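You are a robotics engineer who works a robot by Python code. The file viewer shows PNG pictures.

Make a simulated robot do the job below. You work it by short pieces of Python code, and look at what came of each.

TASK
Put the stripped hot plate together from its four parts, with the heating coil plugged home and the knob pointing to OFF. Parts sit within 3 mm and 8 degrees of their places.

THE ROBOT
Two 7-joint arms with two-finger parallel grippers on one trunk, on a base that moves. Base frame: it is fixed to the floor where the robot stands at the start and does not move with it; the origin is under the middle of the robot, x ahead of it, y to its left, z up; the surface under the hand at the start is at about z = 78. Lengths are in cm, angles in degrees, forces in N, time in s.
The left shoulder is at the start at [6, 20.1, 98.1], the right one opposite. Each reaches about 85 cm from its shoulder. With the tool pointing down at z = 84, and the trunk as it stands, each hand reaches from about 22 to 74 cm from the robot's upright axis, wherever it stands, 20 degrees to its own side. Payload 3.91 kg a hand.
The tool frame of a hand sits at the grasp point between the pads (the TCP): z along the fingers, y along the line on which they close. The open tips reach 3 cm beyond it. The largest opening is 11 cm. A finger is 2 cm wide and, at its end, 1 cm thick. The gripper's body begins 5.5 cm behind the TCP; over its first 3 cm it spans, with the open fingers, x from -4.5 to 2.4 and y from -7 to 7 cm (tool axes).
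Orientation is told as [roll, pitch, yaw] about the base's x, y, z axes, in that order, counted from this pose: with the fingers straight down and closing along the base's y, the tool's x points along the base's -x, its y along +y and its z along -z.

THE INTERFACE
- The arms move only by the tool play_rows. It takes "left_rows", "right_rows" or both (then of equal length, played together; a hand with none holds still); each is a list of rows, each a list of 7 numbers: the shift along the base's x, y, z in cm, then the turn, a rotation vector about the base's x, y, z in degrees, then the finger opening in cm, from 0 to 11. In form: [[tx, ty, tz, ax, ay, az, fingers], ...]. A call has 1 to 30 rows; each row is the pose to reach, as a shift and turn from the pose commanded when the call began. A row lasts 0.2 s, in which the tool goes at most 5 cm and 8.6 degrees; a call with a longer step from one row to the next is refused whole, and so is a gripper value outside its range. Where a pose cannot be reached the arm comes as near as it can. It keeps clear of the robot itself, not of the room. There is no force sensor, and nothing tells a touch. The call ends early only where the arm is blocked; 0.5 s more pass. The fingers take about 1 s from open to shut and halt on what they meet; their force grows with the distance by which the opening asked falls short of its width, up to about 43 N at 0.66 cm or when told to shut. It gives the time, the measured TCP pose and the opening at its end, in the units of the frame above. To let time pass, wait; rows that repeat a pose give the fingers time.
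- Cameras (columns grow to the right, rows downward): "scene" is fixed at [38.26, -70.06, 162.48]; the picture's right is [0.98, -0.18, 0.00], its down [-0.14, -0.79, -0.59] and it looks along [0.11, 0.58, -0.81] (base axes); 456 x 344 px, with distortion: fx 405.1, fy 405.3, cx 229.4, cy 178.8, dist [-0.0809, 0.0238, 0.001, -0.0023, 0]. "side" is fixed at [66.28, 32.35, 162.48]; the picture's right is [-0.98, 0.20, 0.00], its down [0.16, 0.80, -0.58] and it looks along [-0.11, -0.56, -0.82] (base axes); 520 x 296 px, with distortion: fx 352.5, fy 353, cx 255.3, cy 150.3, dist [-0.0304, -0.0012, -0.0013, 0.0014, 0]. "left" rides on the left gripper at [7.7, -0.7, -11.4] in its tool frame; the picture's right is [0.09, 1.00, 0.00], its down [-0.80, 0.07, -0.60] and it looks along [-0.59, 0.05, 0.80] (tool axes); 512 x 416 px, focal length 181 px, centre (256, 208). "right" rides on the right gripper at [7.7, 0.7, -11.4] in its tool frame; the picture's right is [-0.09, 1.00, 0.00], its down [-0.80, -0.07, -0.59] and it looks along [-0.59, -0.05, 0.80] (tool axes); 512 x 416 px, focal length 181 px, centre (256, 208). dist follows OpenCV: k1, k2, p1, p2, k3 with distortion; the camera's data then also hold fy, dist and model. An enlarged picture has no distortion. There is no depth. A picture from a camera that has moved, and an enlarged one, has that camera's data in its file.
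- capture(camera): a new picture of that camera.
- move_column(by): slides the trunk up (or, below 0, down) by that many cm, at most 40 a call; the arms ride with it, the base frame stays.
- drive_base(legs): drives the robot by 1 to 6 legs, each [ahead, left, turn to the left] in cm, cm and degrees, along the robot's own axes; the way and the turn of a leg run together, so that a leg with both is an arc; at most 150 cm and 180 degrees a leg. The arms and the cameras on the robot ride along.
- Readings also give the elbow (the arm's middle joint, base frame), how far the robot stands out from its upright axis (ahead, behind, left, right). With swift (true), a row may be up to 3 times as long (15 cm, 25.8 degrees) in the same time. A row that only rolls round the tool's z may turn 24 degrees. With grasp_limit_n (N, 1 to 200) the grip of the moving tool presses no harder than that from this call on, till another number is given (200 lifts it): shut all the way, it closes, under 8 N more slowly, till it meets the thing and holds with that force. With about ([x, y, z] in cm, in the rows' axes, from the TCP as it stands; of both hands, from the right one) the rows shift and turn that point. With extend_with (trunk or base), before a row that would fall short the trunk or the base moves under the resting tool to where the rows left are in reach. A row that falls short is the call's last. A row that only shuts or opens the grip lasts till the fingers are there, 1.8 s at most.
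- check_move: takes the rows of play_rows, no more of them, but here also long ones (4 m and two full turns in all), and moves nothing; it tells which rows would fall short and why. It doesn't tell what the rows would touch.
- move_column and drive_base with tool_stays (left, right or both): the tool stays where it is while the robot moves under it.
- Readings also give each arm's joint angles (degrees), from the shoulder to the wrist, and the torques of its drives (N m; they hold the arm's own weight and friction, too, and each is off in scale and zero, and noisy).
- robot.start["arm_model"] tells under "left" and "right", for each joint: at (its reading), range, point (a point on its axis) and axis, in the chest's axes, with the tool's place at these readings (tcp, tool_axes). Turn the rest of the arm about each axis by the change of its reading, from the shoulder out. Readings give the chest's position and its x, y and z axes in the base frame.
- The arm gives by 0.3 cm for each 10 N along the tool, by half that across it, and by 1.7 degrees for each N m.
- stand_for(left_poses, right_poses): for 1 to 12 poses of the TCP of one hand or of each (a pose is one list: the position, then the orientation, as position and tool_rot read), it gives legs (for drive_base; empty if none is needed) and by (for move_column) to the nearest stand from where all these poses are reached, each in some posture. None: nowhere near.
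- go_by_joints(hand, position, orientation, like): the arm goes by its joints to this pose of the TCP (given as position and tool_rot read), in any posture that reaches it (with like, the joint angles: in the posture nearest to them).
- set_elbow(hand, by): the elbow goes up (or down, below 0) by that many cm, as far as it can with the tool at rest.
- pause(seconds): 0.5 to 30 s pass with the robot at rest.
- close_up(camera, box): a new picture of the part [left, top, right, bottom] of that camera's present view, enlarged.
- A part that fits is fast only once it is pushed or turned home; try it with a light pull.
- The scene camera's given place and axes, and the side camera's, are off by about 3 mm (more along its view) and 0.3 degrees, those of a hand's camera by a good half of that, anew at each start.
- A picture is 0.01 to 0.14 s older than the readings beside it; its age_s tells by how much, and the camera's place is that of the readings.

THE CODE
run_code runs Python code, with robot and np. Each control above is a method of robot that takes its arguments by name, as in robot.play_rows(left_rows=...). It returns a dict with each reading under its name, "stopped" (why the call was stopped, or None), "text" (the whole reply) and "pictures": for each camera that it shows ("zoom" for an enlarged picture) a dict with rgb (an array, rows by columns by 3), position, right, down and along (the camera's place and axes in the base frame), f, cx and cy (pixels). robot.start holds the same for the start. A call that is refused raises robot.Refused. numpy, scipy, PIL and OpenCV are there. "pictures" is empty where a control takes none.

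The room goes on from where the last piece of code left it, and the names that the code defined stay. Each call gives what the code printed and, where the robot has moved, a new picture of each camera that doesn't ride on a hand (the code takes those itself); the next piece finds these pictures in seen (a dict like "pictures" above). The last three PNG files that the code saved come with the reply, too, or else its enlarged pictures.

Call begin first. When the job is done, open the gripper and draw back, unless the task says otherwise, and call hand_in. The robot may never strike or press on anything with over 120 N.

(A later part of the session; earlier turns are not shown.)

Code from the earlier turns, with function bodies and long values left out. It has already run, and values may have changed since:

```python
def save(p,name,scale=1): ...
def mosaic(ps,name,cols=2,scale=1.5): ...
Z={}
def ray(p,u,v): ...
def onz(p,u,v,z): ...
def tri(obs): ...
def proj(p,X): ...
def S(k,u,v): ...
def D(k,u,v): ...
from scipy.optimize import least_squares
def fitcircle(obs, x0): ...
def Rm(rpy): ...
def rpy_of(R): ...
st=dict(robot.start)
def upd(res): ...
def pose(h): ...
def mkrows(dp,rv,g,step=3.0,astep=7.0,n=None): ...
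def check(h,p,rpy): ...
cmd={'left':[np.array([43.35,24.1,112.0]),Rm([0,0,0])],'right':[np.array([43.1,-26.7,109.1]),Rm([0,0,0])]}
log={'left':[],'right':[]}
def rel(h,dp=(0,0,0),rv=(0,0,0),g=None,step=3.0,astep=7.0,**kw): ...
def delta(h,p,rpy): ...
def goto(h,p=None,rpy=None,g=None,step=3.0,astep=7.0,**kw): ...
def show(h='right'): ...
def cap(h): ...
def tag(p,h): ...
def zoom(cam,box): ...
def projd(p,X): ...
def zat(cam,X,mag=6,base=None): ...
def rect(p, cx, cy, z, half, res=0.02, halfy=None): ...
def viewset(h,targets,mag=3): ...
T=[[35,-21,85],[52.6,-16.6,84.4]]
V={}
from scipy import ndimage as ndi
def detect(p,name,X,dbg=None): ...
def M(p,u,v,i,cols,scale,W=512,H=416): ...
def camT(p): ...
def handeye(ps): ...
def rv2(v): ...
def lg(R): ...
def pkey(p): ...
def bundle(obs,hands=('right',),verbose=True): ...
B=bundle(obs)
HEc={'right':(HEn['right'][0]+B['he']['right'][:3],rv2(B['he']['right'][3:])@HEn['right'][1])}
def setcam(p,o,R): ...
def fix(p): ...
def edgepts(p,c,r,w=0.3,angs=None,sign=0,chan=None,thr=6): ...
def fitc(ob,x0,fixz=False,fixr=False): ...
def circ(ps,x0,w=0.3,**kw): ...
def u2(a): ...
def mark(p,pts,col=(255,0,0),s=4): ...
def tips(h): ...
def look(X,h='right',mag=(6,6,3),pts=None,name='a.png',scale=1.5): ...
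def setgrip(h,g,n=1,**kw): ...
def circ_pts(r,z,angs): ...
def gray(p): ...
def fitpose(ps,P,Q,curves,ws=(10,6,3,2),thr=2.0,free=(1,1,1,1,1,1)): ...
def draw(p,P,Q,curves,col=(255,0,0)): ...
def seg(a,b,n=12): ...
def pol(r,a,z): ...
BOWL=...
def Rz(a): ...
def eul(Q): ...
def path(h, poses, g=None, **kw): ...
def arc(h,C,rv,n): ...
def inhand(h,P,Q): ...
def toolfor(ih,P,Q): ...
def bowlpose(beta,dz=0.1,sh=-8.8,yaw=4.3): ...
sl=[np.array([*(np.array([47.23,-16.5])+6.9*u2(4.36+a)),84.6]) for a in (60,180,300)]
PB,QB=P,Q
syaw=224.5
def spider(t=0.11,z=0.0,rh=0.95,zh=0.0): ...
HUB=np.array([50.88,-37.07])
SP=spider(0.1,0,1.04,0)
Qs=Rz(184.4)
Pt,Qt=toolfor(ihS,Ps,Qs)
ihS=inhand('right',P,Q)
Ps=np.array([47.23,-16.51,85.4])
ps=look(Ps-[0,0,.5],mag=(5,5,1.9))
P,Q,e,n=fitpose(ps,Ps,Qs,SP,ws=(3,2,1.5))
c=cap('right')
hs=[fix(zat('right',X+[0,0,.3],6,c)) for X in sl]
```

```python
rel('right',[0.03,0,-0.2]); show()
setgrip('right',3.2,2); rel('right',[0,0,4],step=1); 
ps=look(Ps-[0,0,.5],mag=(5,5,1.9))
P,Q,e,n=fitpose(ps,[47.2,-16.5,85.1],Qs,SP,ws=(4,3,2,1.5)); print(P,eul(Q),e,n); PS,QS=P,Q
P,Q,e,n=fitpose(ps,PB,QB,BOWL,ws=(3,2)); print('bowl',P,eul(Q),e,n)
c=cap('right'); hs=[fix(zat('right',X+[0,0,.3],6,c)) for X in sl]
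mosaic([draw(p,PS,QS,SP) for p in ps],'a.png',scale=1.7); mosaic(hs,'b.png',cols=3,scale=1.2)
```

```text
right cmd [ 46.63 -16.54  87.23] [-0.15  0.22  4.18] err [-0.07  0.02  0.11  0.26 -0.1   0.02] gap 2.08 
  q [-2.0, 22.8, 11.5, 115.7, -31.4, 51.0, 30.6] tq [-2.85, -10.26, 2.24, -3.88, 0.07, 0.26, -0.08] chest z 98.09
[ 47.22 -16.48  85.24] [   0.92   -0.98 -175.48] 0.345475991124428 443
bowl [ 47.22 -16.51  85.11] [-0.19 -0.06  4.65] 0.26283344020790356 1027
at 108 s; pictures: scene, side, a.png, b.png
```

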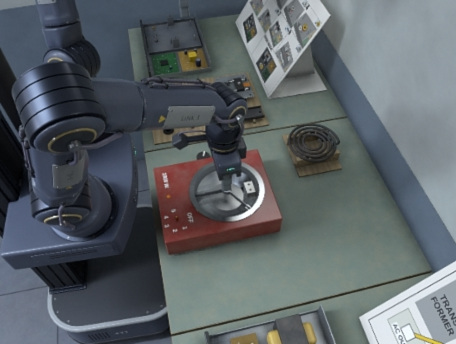

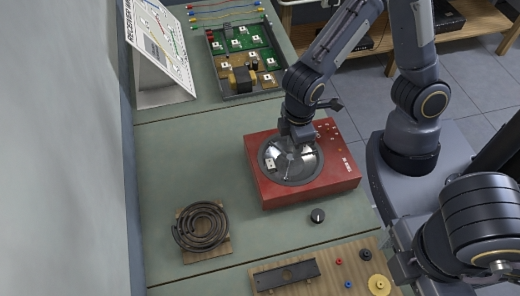

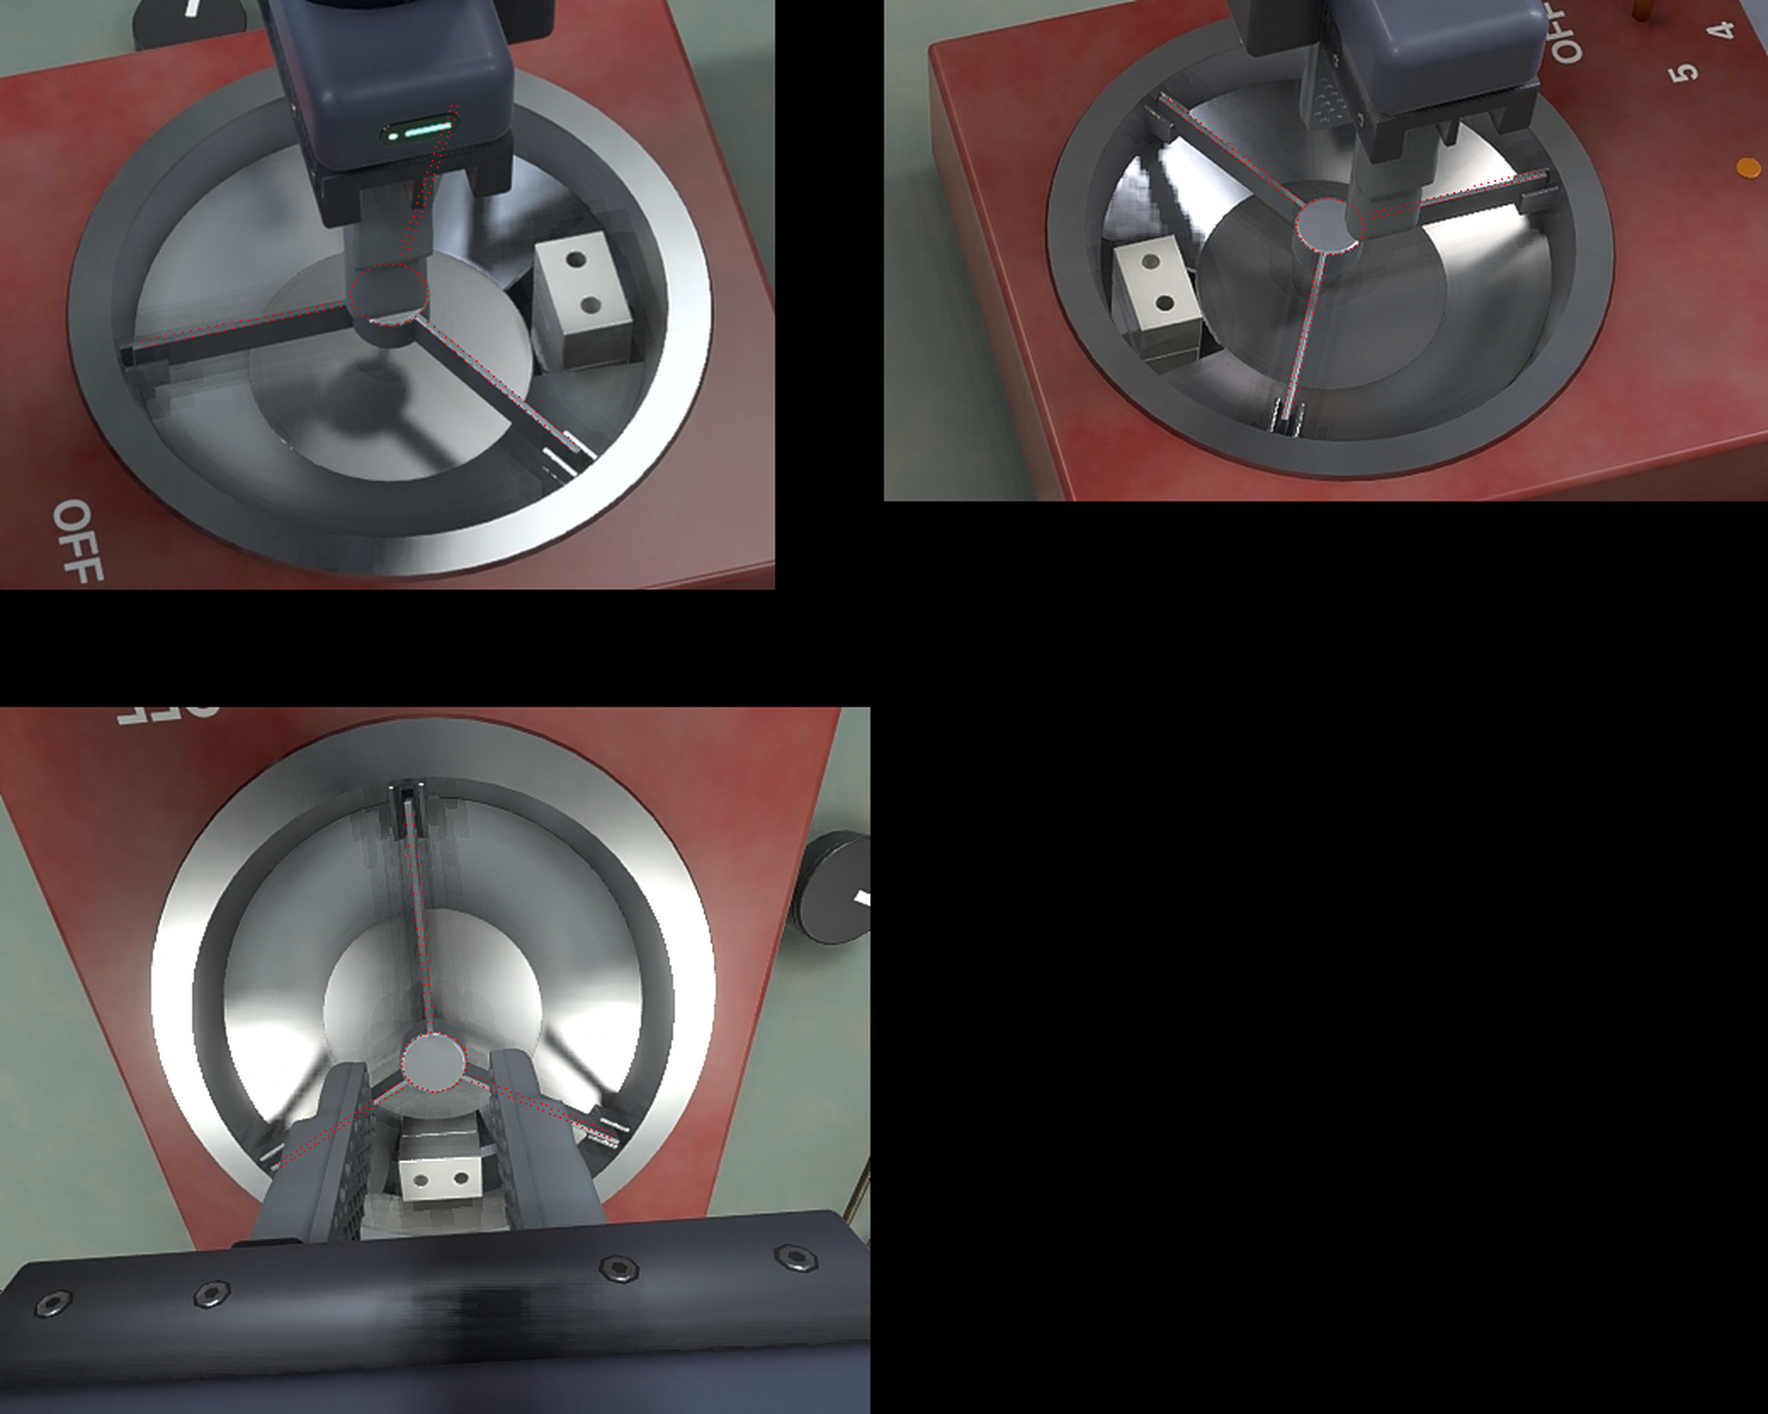

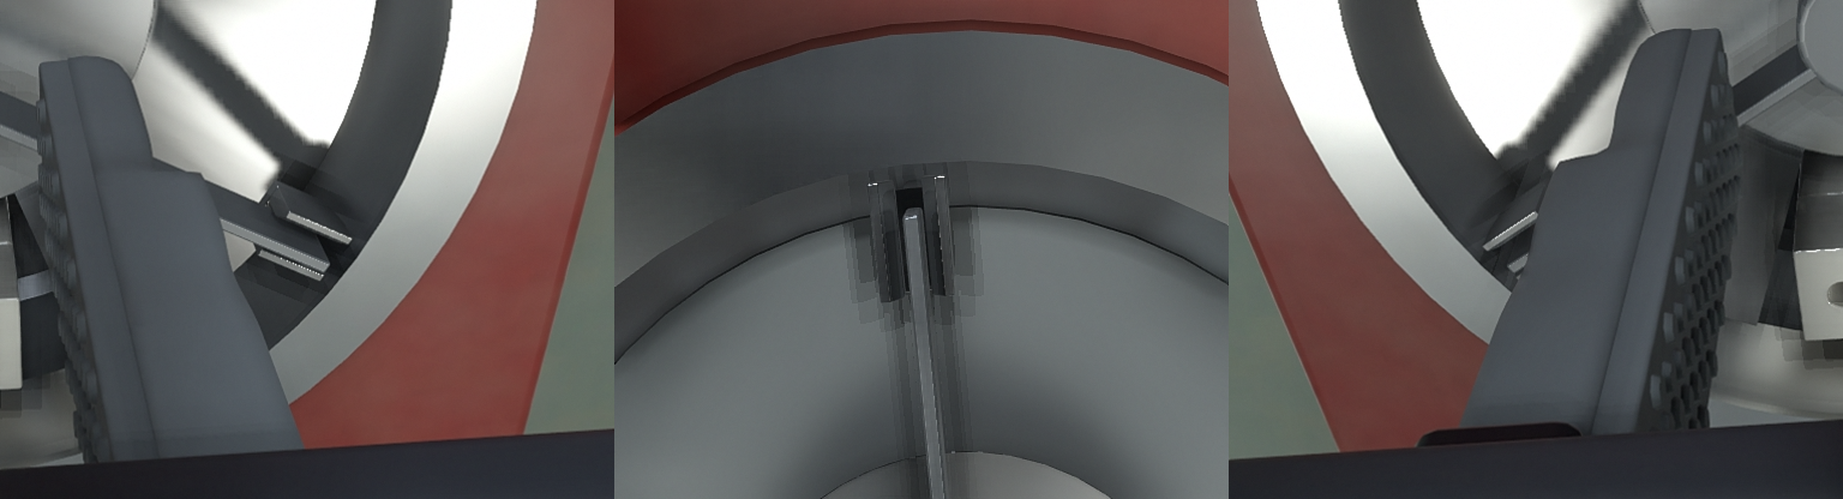

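```python
rel('right',[0,0,3])
CC=np.array([73.0,-2.5,81.8])
goto('right',[70,-5,92],[0,-10,0],g=11); show(); V['c1']=fix(zat('right',CC,2.8))
goto('right',[71.5,-5,90],[0,-8,90]); show(); V['c2']=fix(zat('right',CC,2.8))
V['c2b']=fix(zat('right',CC+[5,0,-1],6))
goto('right',[72,-8,90],[0,-8,140]); show(); V['c3']=fix(zat('right',CC,2.8)); V['c3b']=fix(zat('right',CC+[5,0,-1],6))
mosaic([V[k] for k in ('c1','c2','c3','c2b','c3b')],'a.png',cols=3,scale=1.25)
cv=[V['c1'],V['c2'],V['c3'],fix(Z['s_coil']),fix(Z['d_coil'])]
mosaic([rect(p,73,-2.5,81.7,8,0.025)[0] for p in cv],'b.png',cols=3,scale=1)
```

```text
right cmd [70. -5. 92.] [ -0. -10.   0.] err [-0.15 -0.09 -0.03  0.2   0.3   0.13] gap 11.01 
  q [-14.2, 54.2, 11.7, 58.3, -33.8, 69.3, 31.7] tq [-6.41, -19.33, 2.56, -5.55, -0.19, -0.25, 0.0] chest z 98.0
right cmd [71.5 -5.  90. ] [ 0. -8. 90.] err [0.07 0.02 0.01 0.1  0.1  0.21] gap 11.01 
  q [-5.4, 64.6, 28.8, 42.8, -37.4, 82.3, -63.1] tq [-6.8, -21.18, 3.37, -4.34, 0.17, -0.14, -0.01] chest z 98.0
right cmd [72. -8. 90.] [  0.  -8. 140.] err [ 0.15 -0.09 -0.08 -0.03  0.42  0.04] gap 11.01 
  q [-4.8, 70.7, 34.2, 29.7, -43.8, 95.7, -117.7] tq [-7.69, -21.29, 2.36, -4.01, 0.06, 0.1, 0.02] chest z 98.03
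at 116 s; pictures: scene, side, a.png, b.png
```

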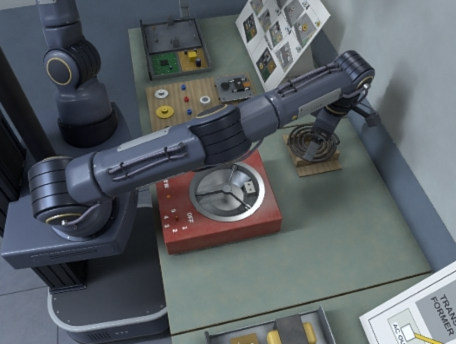

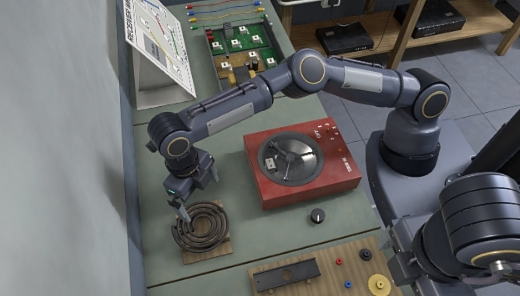

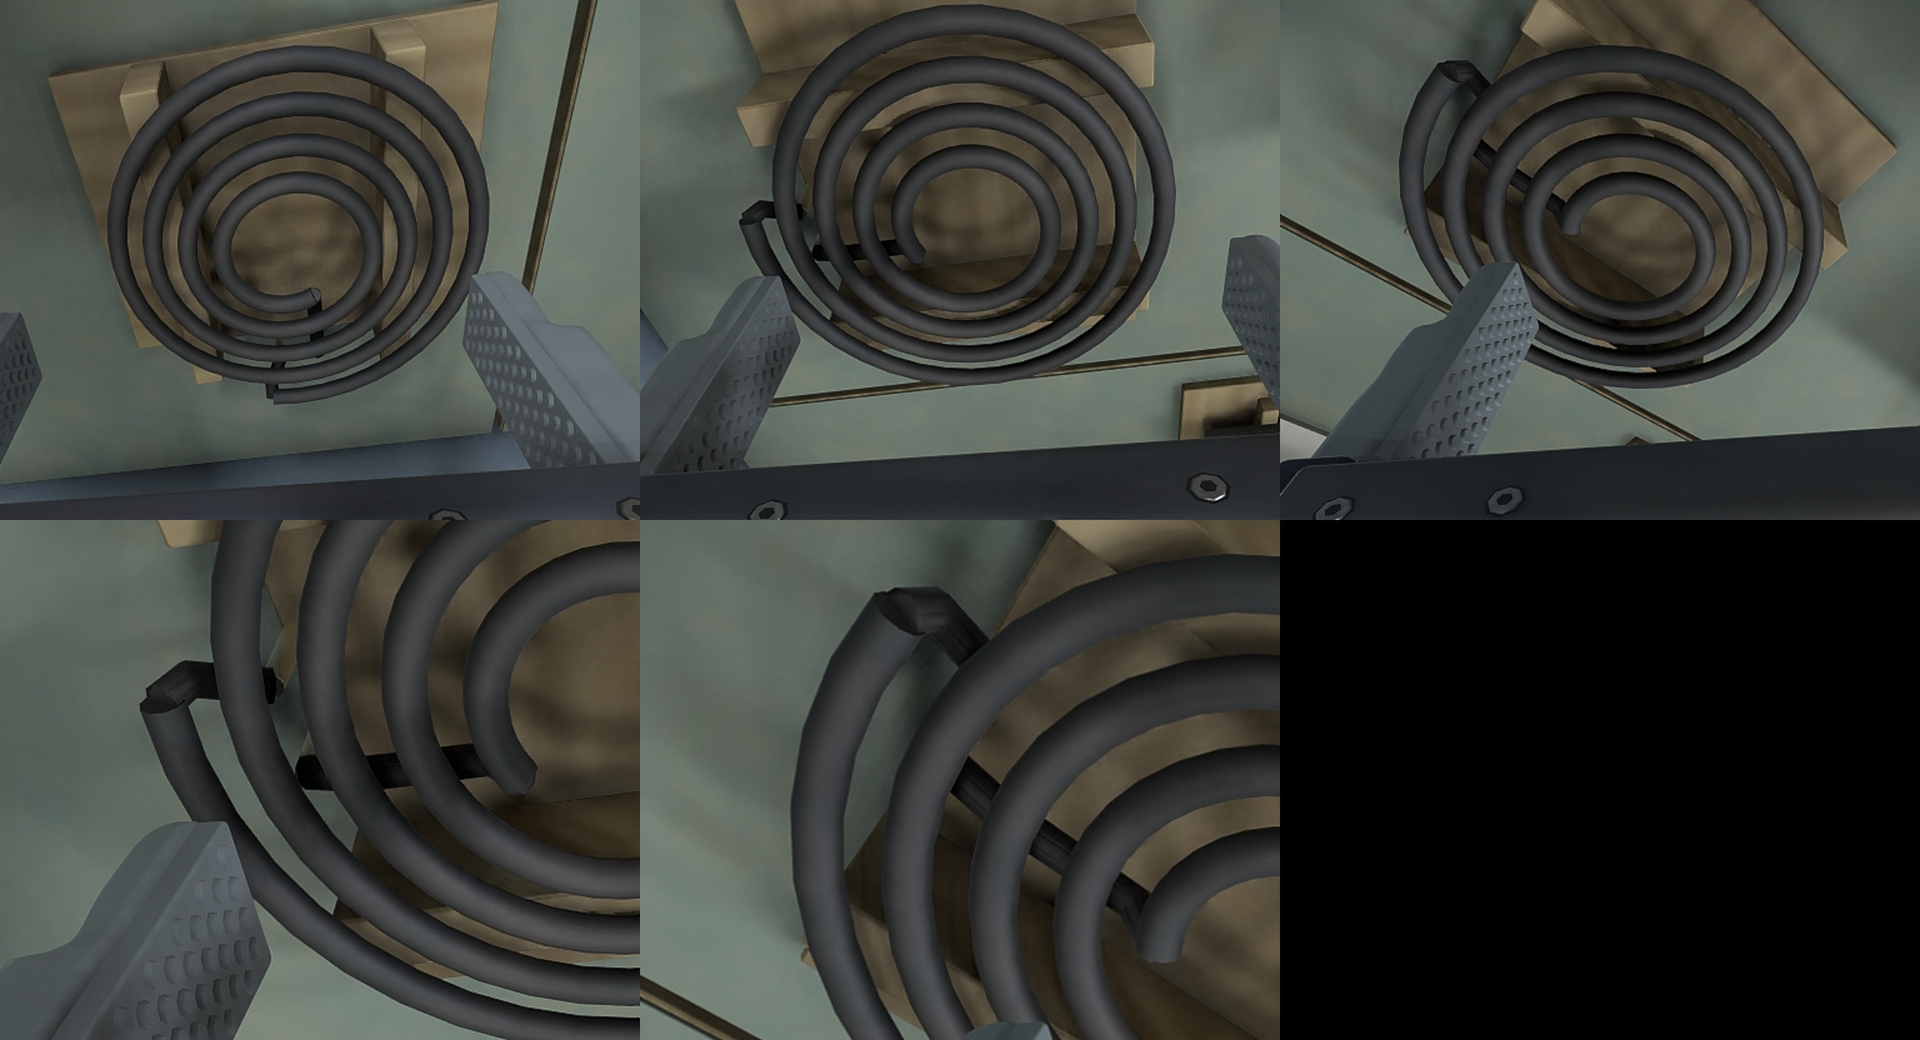

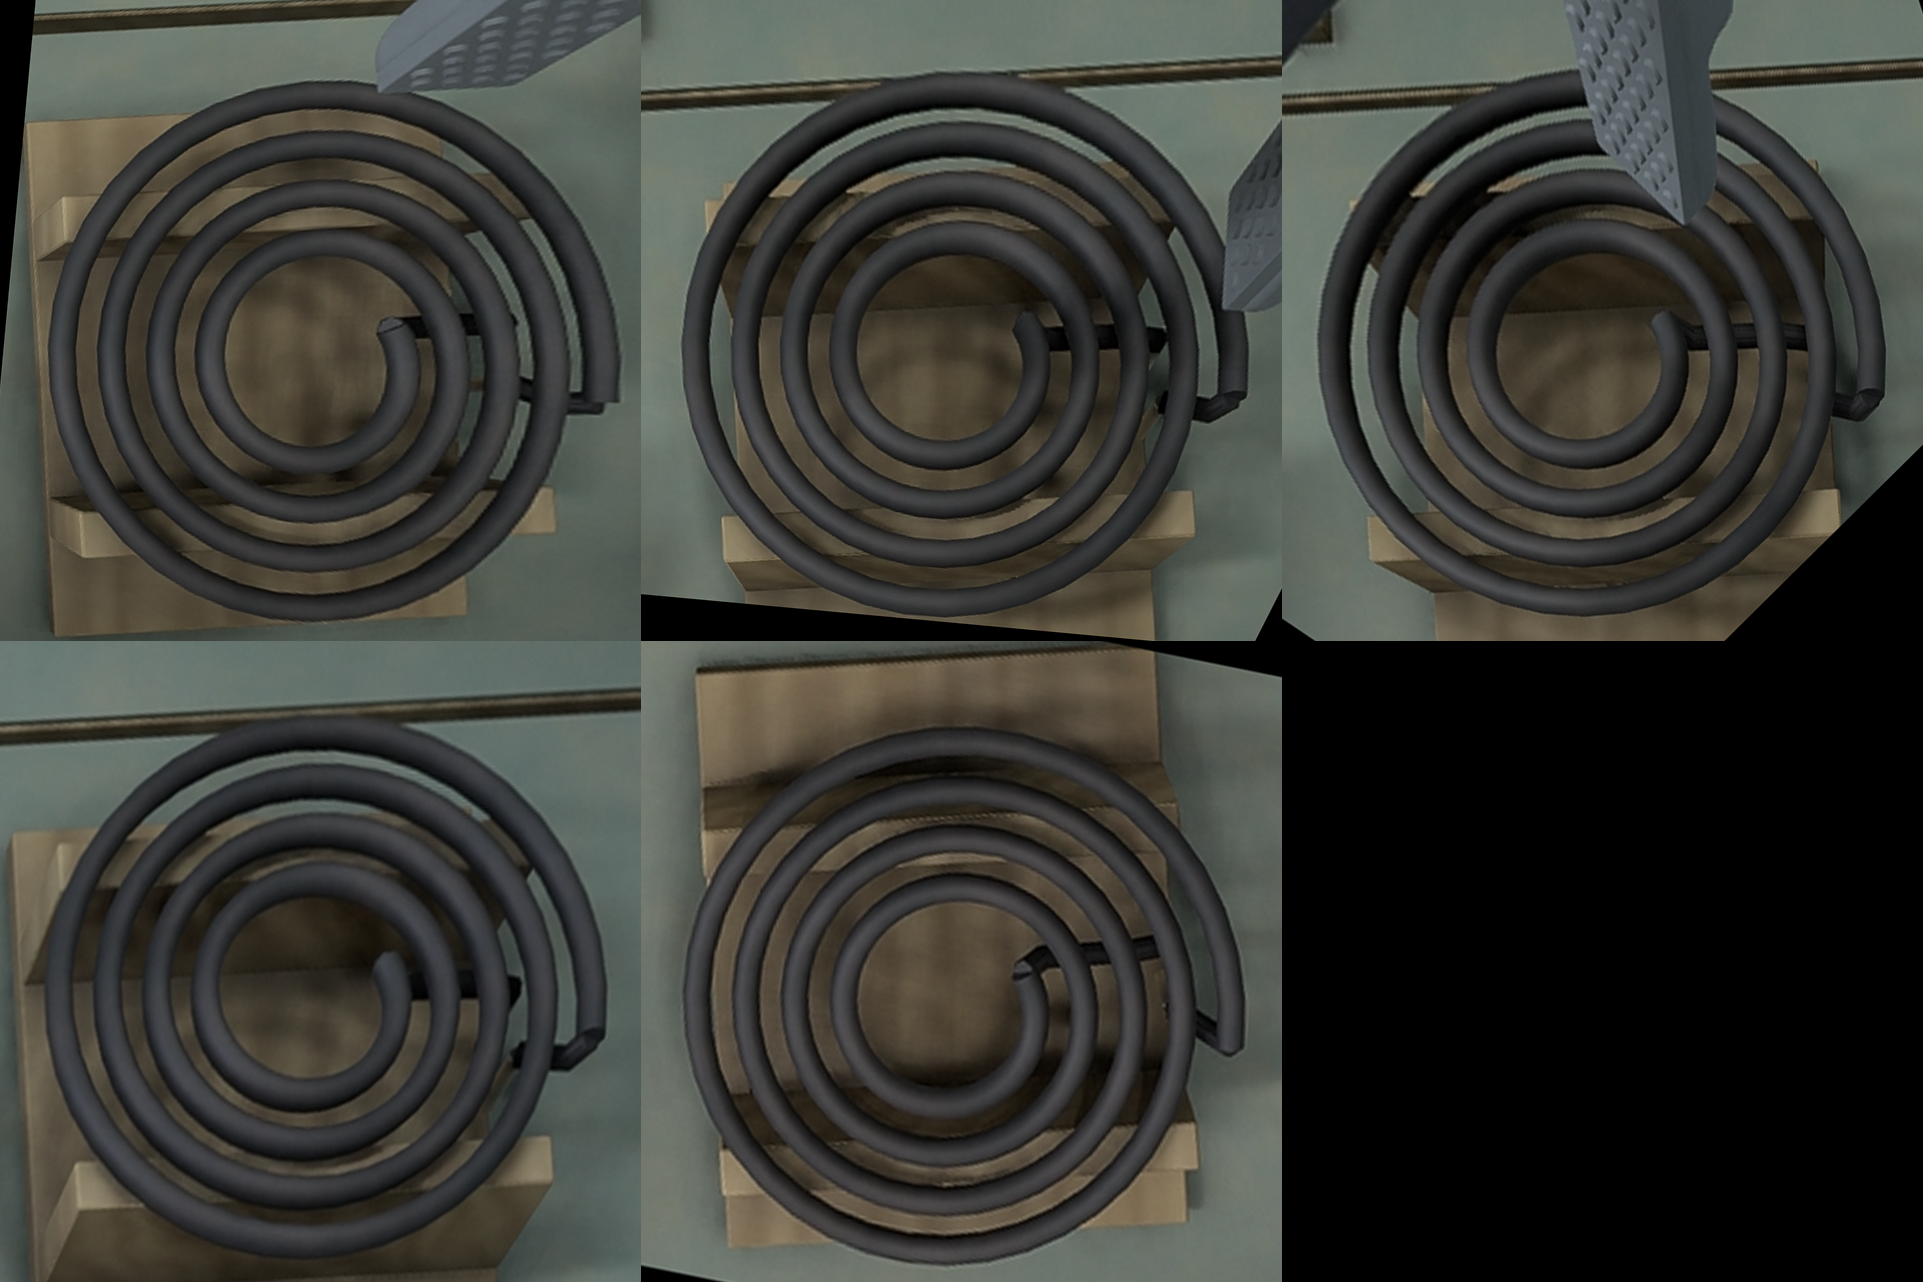

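```python
goto('right',[62,-14,98],[0,0,93],g=7.0); show()
check('left',[32,36,104],[0,-30,-25])
goto('left',[32,36,104],[0,-30,-25]); show('left')
c=cap('left'); save(c,'a.png',2.5)
```

```text
right cmd [ 62. -14.  98.] [ 0.  0. 93.] err [-0.14  0.03 -0.23  0.09  0.21  0.2 ] gap 7.0 
  q [2.6, 40.2, 30.5, 70.9, -37.6, 83.9, -62.3] tq [-5.84, -16.21, 3.78, -4.91, -0.02, -0.13, -0.03] chest z 97.97
every row is in reach
left cmd [ 32.  36. 104.] [ -0. -30. -25.] err [-0.14  0.09 -0.04 -0.25 -0.33 -0.05] gap 10.99 
  q [-26.1, -45.7, -30.5, 120.3, -27.1, 72.9, -30.0] tq [1.9, 11.31, 5.67, -4.76, 0.13, -0.53, 0.12] chest z 97.94
at 120 s; pictures: scene, side, a.png
```

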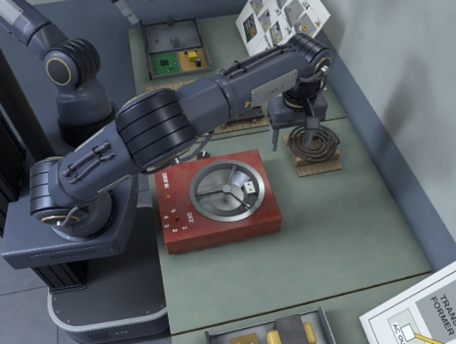

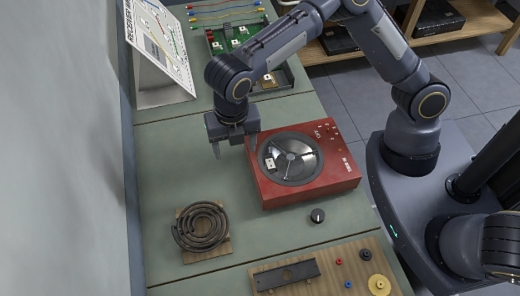

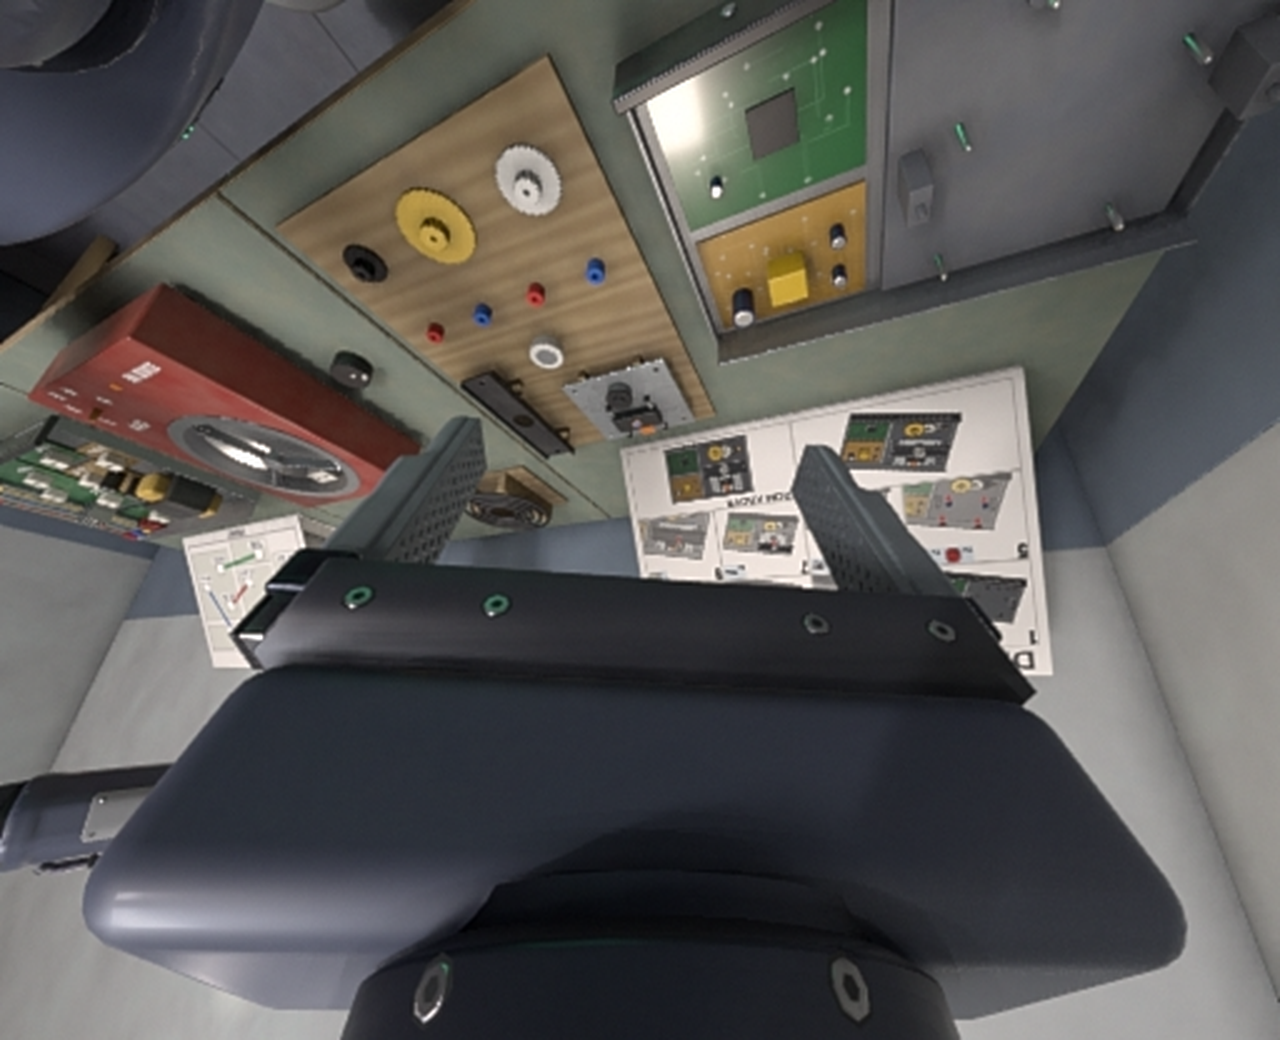

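```python
goto('left',[27,42,106],[0,-8,-25]); show('left'); print(st['left_elbow'],st['stands out'])
c=cap('left'); save(zoom('left',[50,0,370,260]),'a.png',2)
```

```text
left cmd [ 27.  42. 106.] [  0.  -8. -25.] err [-0.07  0.06 -0.05 -0.35 -0.28  0.07] gap 10.99 
  q [-22.1, -37.9, -30.8, 108.4, -33.9, 94.3, -36.9] tq [1.9, 8.37, 5.71, -4.43, -0.02, -0.15, 0.08] chest z 98.11
[-5.87, 36.8, 120.42] [60.4, 28.7, 49.2, 37.9]
at 121 s; pictures: scene, side, a.png
```

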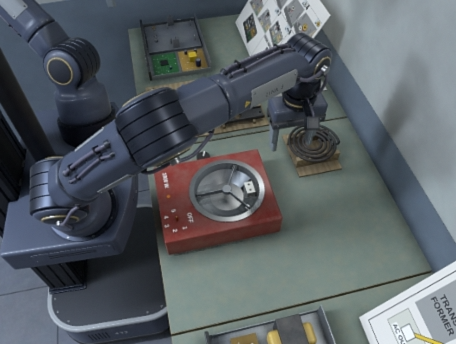

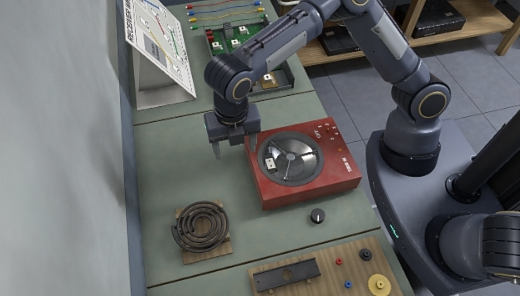

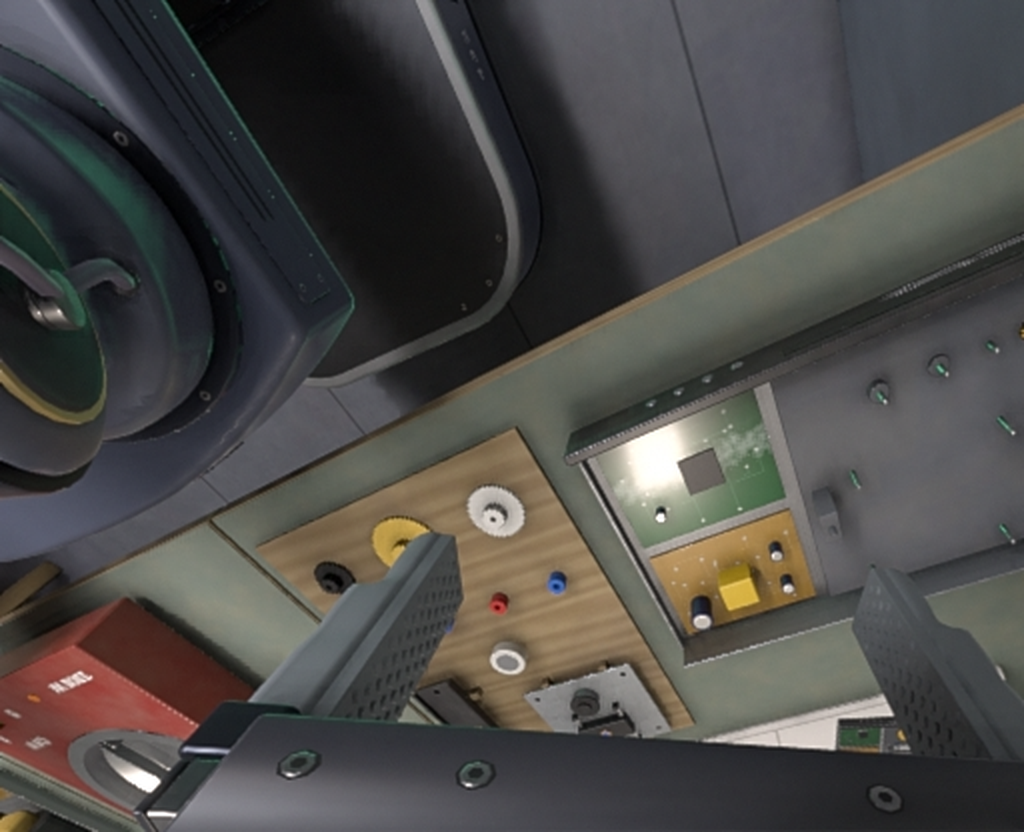

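```python
goto('left',[42,22,112],[0,0,0])
goto('right',[50,-27,98],[0,0,30])
res=upd(robot.drive_base(legs=[[1.2,9,0]])); print(res['text'])
for h in cmd: cmd[h]=list(pose(h))
def pnp(h,ps,names=('1','2','3','4','5','lamp','hp','hm')):
    ob=[]
    for p in ps:
        q=fix(p)
        for nme in names:
            d=detect(q,nme,B['X'][nme])
            if d is not None: ob.append((p,B['X'][nme],d[0]))
    t,R=HEc[h]; P0,Q0=ps[0]['cmd']
    def res(x):
        Q=rv2(x[3:])@Q0; o=P0+x[:3]+Q@t; Rc=Q@R
        return np.concatenate([(proj(setcam(p,o,Rc),X)-uv)/0.4 for p,X,uv in ob]+[x[:3]/0.3,x[3:]/0.3])
    s=least_squares(res,np.zeros(6),loss='soft_l1'); return s.x,len(ob),s.fun[:-6].std()
print(pnp('right',viewset('right',T)))
for p,o in [([47,-17,97],[0,0,0]),([46,-15,96],[0,0,60]),([46,-14,95],[0,0,93])]:
    goto('right',p,o); print(log['right'][-1],pnp('right',viewset('right',T)))
```

```text
STOPPED: stopped in leg 1: the robot was blocked (the scanner: something stands in the base's way); the commanded pose is now the measured one
t: 129.7
left_position: [42.86, 29.4, 112.05]
left_tool_rot: [0.0, 0.0, 0.0]
left_finger_gap: 10.99
left_joint angles: [-24.0, -1.8, -3.9, 93.2, -19.2, 95.4, 19.4]
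left_joint torques: [-1.0, -4.64, 3.5, -5.3, -0.03, 0.02, 0.09]
left_elbow: [13.42, 39.69, 129.35]
right_position: [51.08, -19.67, 98.02]
right_tool_rot: [0.0, 0.1, 29.9]
right_finger_gap: 7.0
right_joint angles: [14.5, 13.4, 18.3, 98.4, -25.6, 71.9, -17.7]
right_joint torques: [-3.1, -10.98, 2.47, -5.62, 0.0, 0.02, -0.03]
right_elbow: [21.88, -25.83, 128.18]
trunk travel left (down, up): [-42.4, 16.6]
robot x, y, heading: [8.29, 7.62, 0.2]
stands out: [47.6, 28.7, 39.3, 40.1]
chest position: [8.47, 7.52, 97.91]
chest axes: [[1.0, -0.0001, -0.0013], [0.0001, 1.0, 0.0001], [0.0013, -0.0001, 1.0]]
stopped in leg 1: the robot was blocked (the scanner: something stands in the base's way); the commanded pose is now the measured one
(array([-0.01,  0.03, -0.03, -0.  ,  0.  ,  0.01]), 2, np.float64(0.09478905910260103))
[-0.02  0.    0.02 -0.2   0.   -0.  ] (array([-0.01, -0.01, -0.07, -0.11,  0.08, -0.03]), 5, np.float64(0.12388798647462855))
[-0.09  0.14  0.03  0.14  0.04  0.2 ] (array([ 0.01,  0.11, -0.05,  0.02,  0.09,  0.09]), 3, np.float64(0.29140498460820596))
[-0.06  0.08  0.11 -0.01  0.2   0.2 ] (array([ 0.  ,  0.01, -0.04, -0.  ,  0.17,  0.16]), 6, np.float64(0.2600218066844643))
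at 135 s; pictures: scene, side, 268_zoom.png, 271_zoom.png, 272_zoom.png
```

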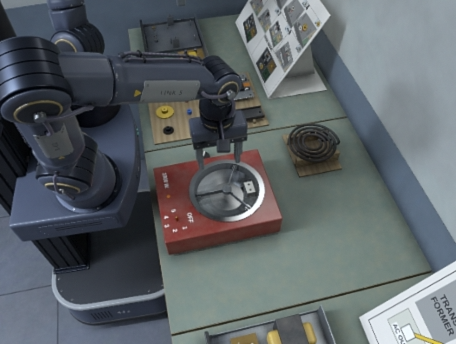

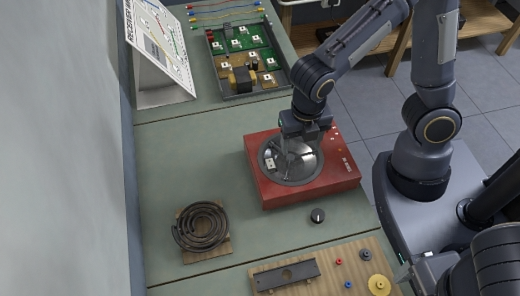

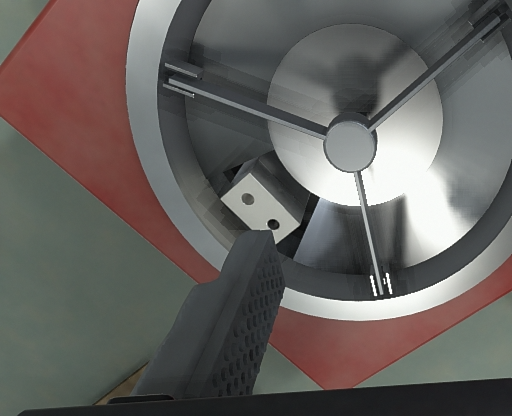

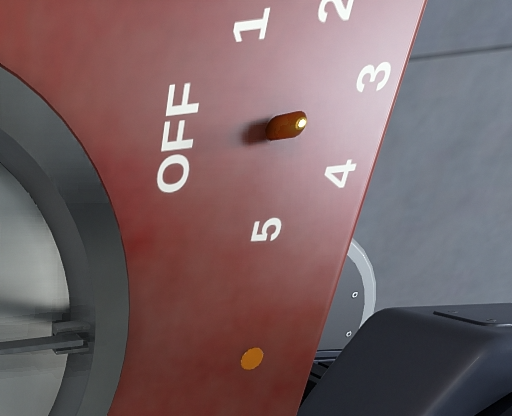

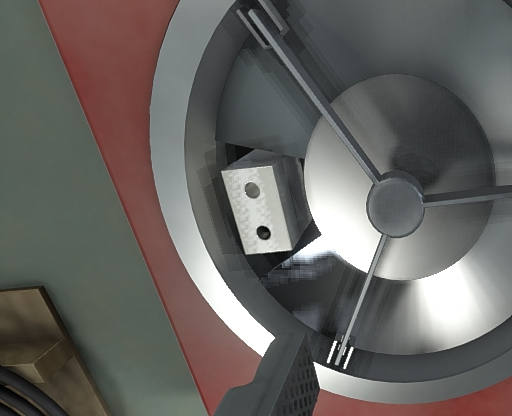

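```python
cmd['right'][0]=cmd['right'][0]+[0,0.04,-0.04]; cmd['right'][1]=rv2([-0.03,0.1,0.1])@cmd['right'][1]
def column(by):
    z0=st['chest position'][2]; res=upd(robot.move_column(by=by)); dz=st['chest position'][2]-z0
    for h in cmd: cmd[h][0]=cmd[h][0]+[0,0,dz]; print(h,pose(h)[0]-cmd[h][0])
    print('dz',dz)
column(9)
CC=np.array([72.8,-3.55,81.82]); cy_=3.0
Pg=np.array([*(CC[:2]+4.4*u2(cy_)),84.17])
goto('right',[66,-8,96],[0,0,93]); check('right',Pg+[0,0,6],[0,0,93]); check('right',Pg,[0,0,93])
goto('right',Pg+[0,0,6],[0,0,93]); goto('right',Pg+[0,0,1.8],step=1.5); show()
ps=look(CC+[3,0,0],mag=(5,5,3),pts=tips('right'))
```

```text
left [ 0.14 -0.06  0.07]
right [0.   0.12 0.08]
dz 8.900000000000006
every row is in reach
every row is in reach
right cmd [77.19 -3.32 85.97] [ 0.  0. 93.] err [-0.11  0.1   0.26 -0.01  0.1   0.1 ] gap 7.0 
  q [-4.2, 80.7, 18.0, 26.7, -38.4, 79.0, -75.8] tq [-7.03, -22.25, 1.58, -4.8, -0.03, -0.05, -0.02] chest z 106.77
at 142 s; pictures: scene, side, a.png
```

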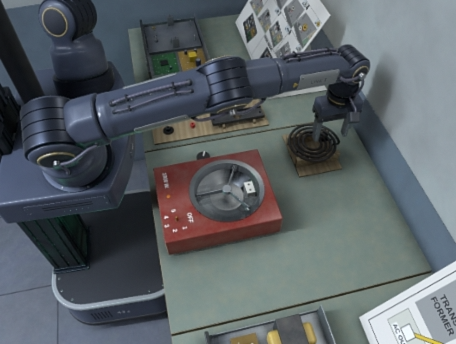

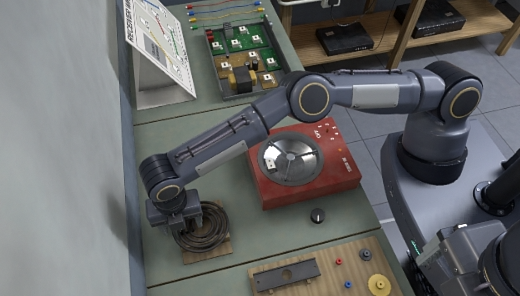

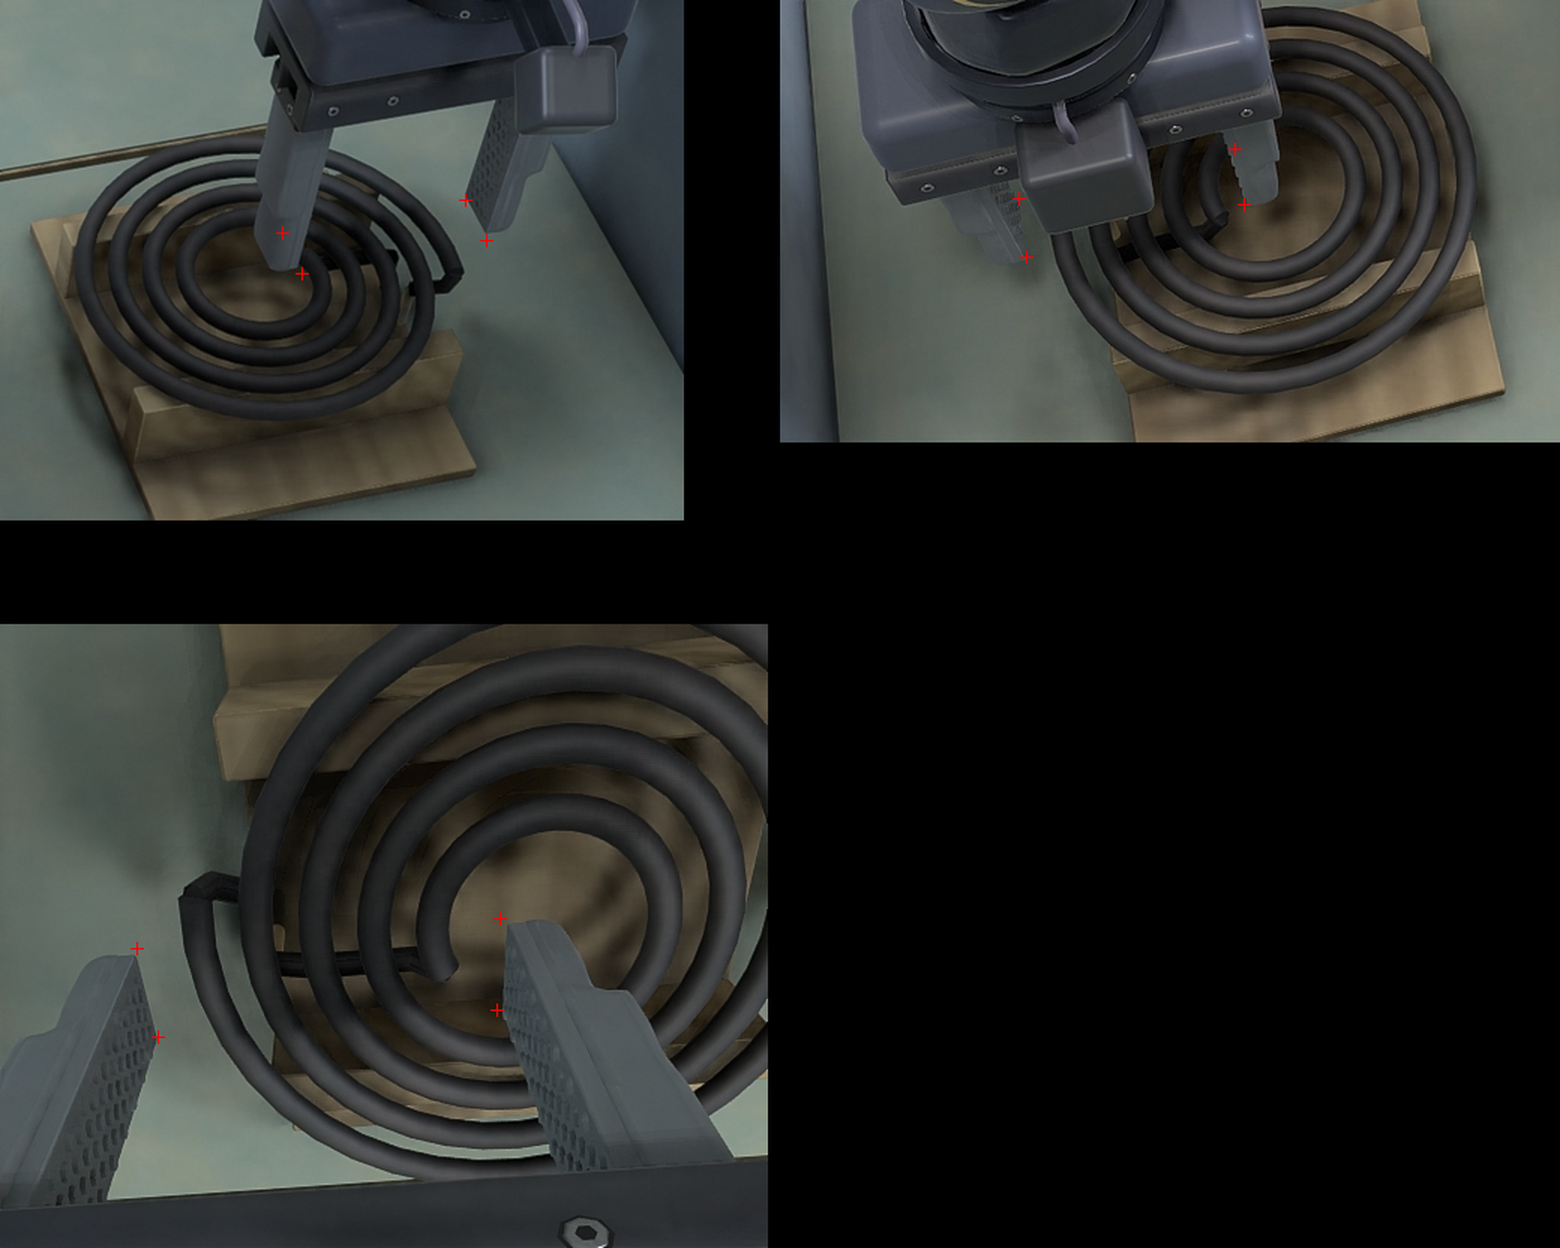

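```python
cmd['right'][0]=cmd['right'][0]+[0,0.03,0.15]
goto('right',Pg,step=0.6); show()
setgrip('right',6.3); setgrip('right',0,2,grasp_limit_n=200); show()
rel('right',[0,0,1.2],step=0.5); show()
ps=look(CC+[1,0,1],mag=(5,5,2.2),scale=1.6)
def spiral(a0=20,a1=-1440):
    a=np.arange(a0,a1,-4.); r=2.085-1.212*(a+3)/360
    return np.stack([r*np.cos(np.radians(a)),r*np.sin(np.radians(a)),0*a],-1)
SPI=spiral()
def tubecurves(p,P,Q,rad=0.35):
    o=Q.T@(np.array(p['position'])-P); t=np.gradient(SPI,axis=0); n=np.cross(t,SPI-o); n/=np.linalg.norm(n,axis=1)[:,None]
    return [SPI+rad*n,SPI-rad*n]
import inspect
def fitcoil(ps,P,Q,ws=(3,2,2),thr=2.0,free=(1,1,1,1,1,0)):
    P=np.array(P,float); free=np.array(free,bool)
    for w in ws:
        E=[]
        for p in ps:
            f=gray(p); H,W=f.shape
            for C in tubecurves(p,P,Q):
                uv=proj(p,P+C@Q.T); t=np.gradient(uv,axis=0); n=np.stack([t[:,1],-t[:,0]],-1); n/=np.linalg.norm(n,axis=1)[:,None]
                s=np.arange(-w-1,w+1.01,0.25); S_=uv[:,None]+n[:,None]*s[None,:,None]
                ok=(S_.min((1,2))>1)&(S_[...,0].max(1)<W-2)&(S_[...,1].max(1)<H-2)
                pr=ndi.map_coordinates(f,[S_[...,1],S_[...,0]],order=1); g=np.abs(ndi.gaussian_filter1d(pr,3,axis=1,order=1,mode='nearest'))*4
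                i=g.argmax(1); ok&=(g.max(1)>thr)&(i>2)&(i<len(s)-3)
                if ok.any(): E.append((p,C[ok],S_[np.arange(len(i)),i][ok],n[ok]))
        def res(xx):
            x=np.zeros(6); x[free]=xx; Pn=P+x[:3]; Qn=rv2(x[3:])@Q
            return np.concatenate([((proj(p,Pn+C@Qn.T)-e)*n).sum(1) for p,C,e,n in E]+[xx*0.01])
        s_=least_squares(res,np.zeros(free.sum()),loss='cauchy',f_scale=max(0.5,w/5)); x=np.zeros(6); x[free]=s_.x; P=P+x[:3]; Q=rv2(x[3:])@Q
    return P,Q,np.median(np.abs(s_.fun)),len(s_.fun)
P,Q,e,n=fitcoil(cv,CC,Rz(3)); print('at rest',P,eul(Q),e,n); PC0,QC0=P,Q
P,Q,e,n=fitcoil(ps,PC0+[0,0,1.2],QC0,ws=(5,4,3,2,2)); print('held',P,eul(Q),e,n)
mosaic([draw(p,P,Q,tubecurves(p,P,Q)) for p in ps],'a.png',scale=1.7)
```

```text
right cmd [77.19 -3.32 84.17] [ 0.  0. 93.] err [ 0.01  0.1   0.   -0.01  0.2   0.2 ] gap 7.0 
  q [-3.6, 82.6, 17.6, 26.2, -38.5, 77.4, -76.1] tq [-7.21, -22.89, 1.47, -4.71, -0.09, -0.07, -0.04] chest z 106.77
right cmd [77.19 -3.32 84.17] [ 0.  0. 93.] err [ 0.01  0.1   0.   -0.01  0.2   0.2 ] gap 5.57 
  q [-3.7, 82.6, 17.6, 26.3, -38.5, 77.3, -76.1] tq [-8.22, -22.45, 1.75, -5.11, 0.07, 0.04, -0.02] chest z 106.77
right cmd [77.19 -3.32 85.37] [ 0.  0. 93.] err [-0.03  0.19  0.16  0.01 -0.1   0.  ] gap 5.57 
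  q [-3.9, 81.2, 17.6, 27.0, -38.4, 78.0, -75.9] tq [-8.11, -22.85, 1.94, -5.47, 0.04, 0.11, -0.03] chest z 106.77
at rest [72.75 -3.57 81.9 ] [ 0.15 -0.21  3.  ] 0.5055764208702207 3518
held [72.88 -3.63 83.06] [ 0.49 -0.04  3.  ] 0.5031122072323847 1897
at 146 s; pictures: scene, side, a.png
```

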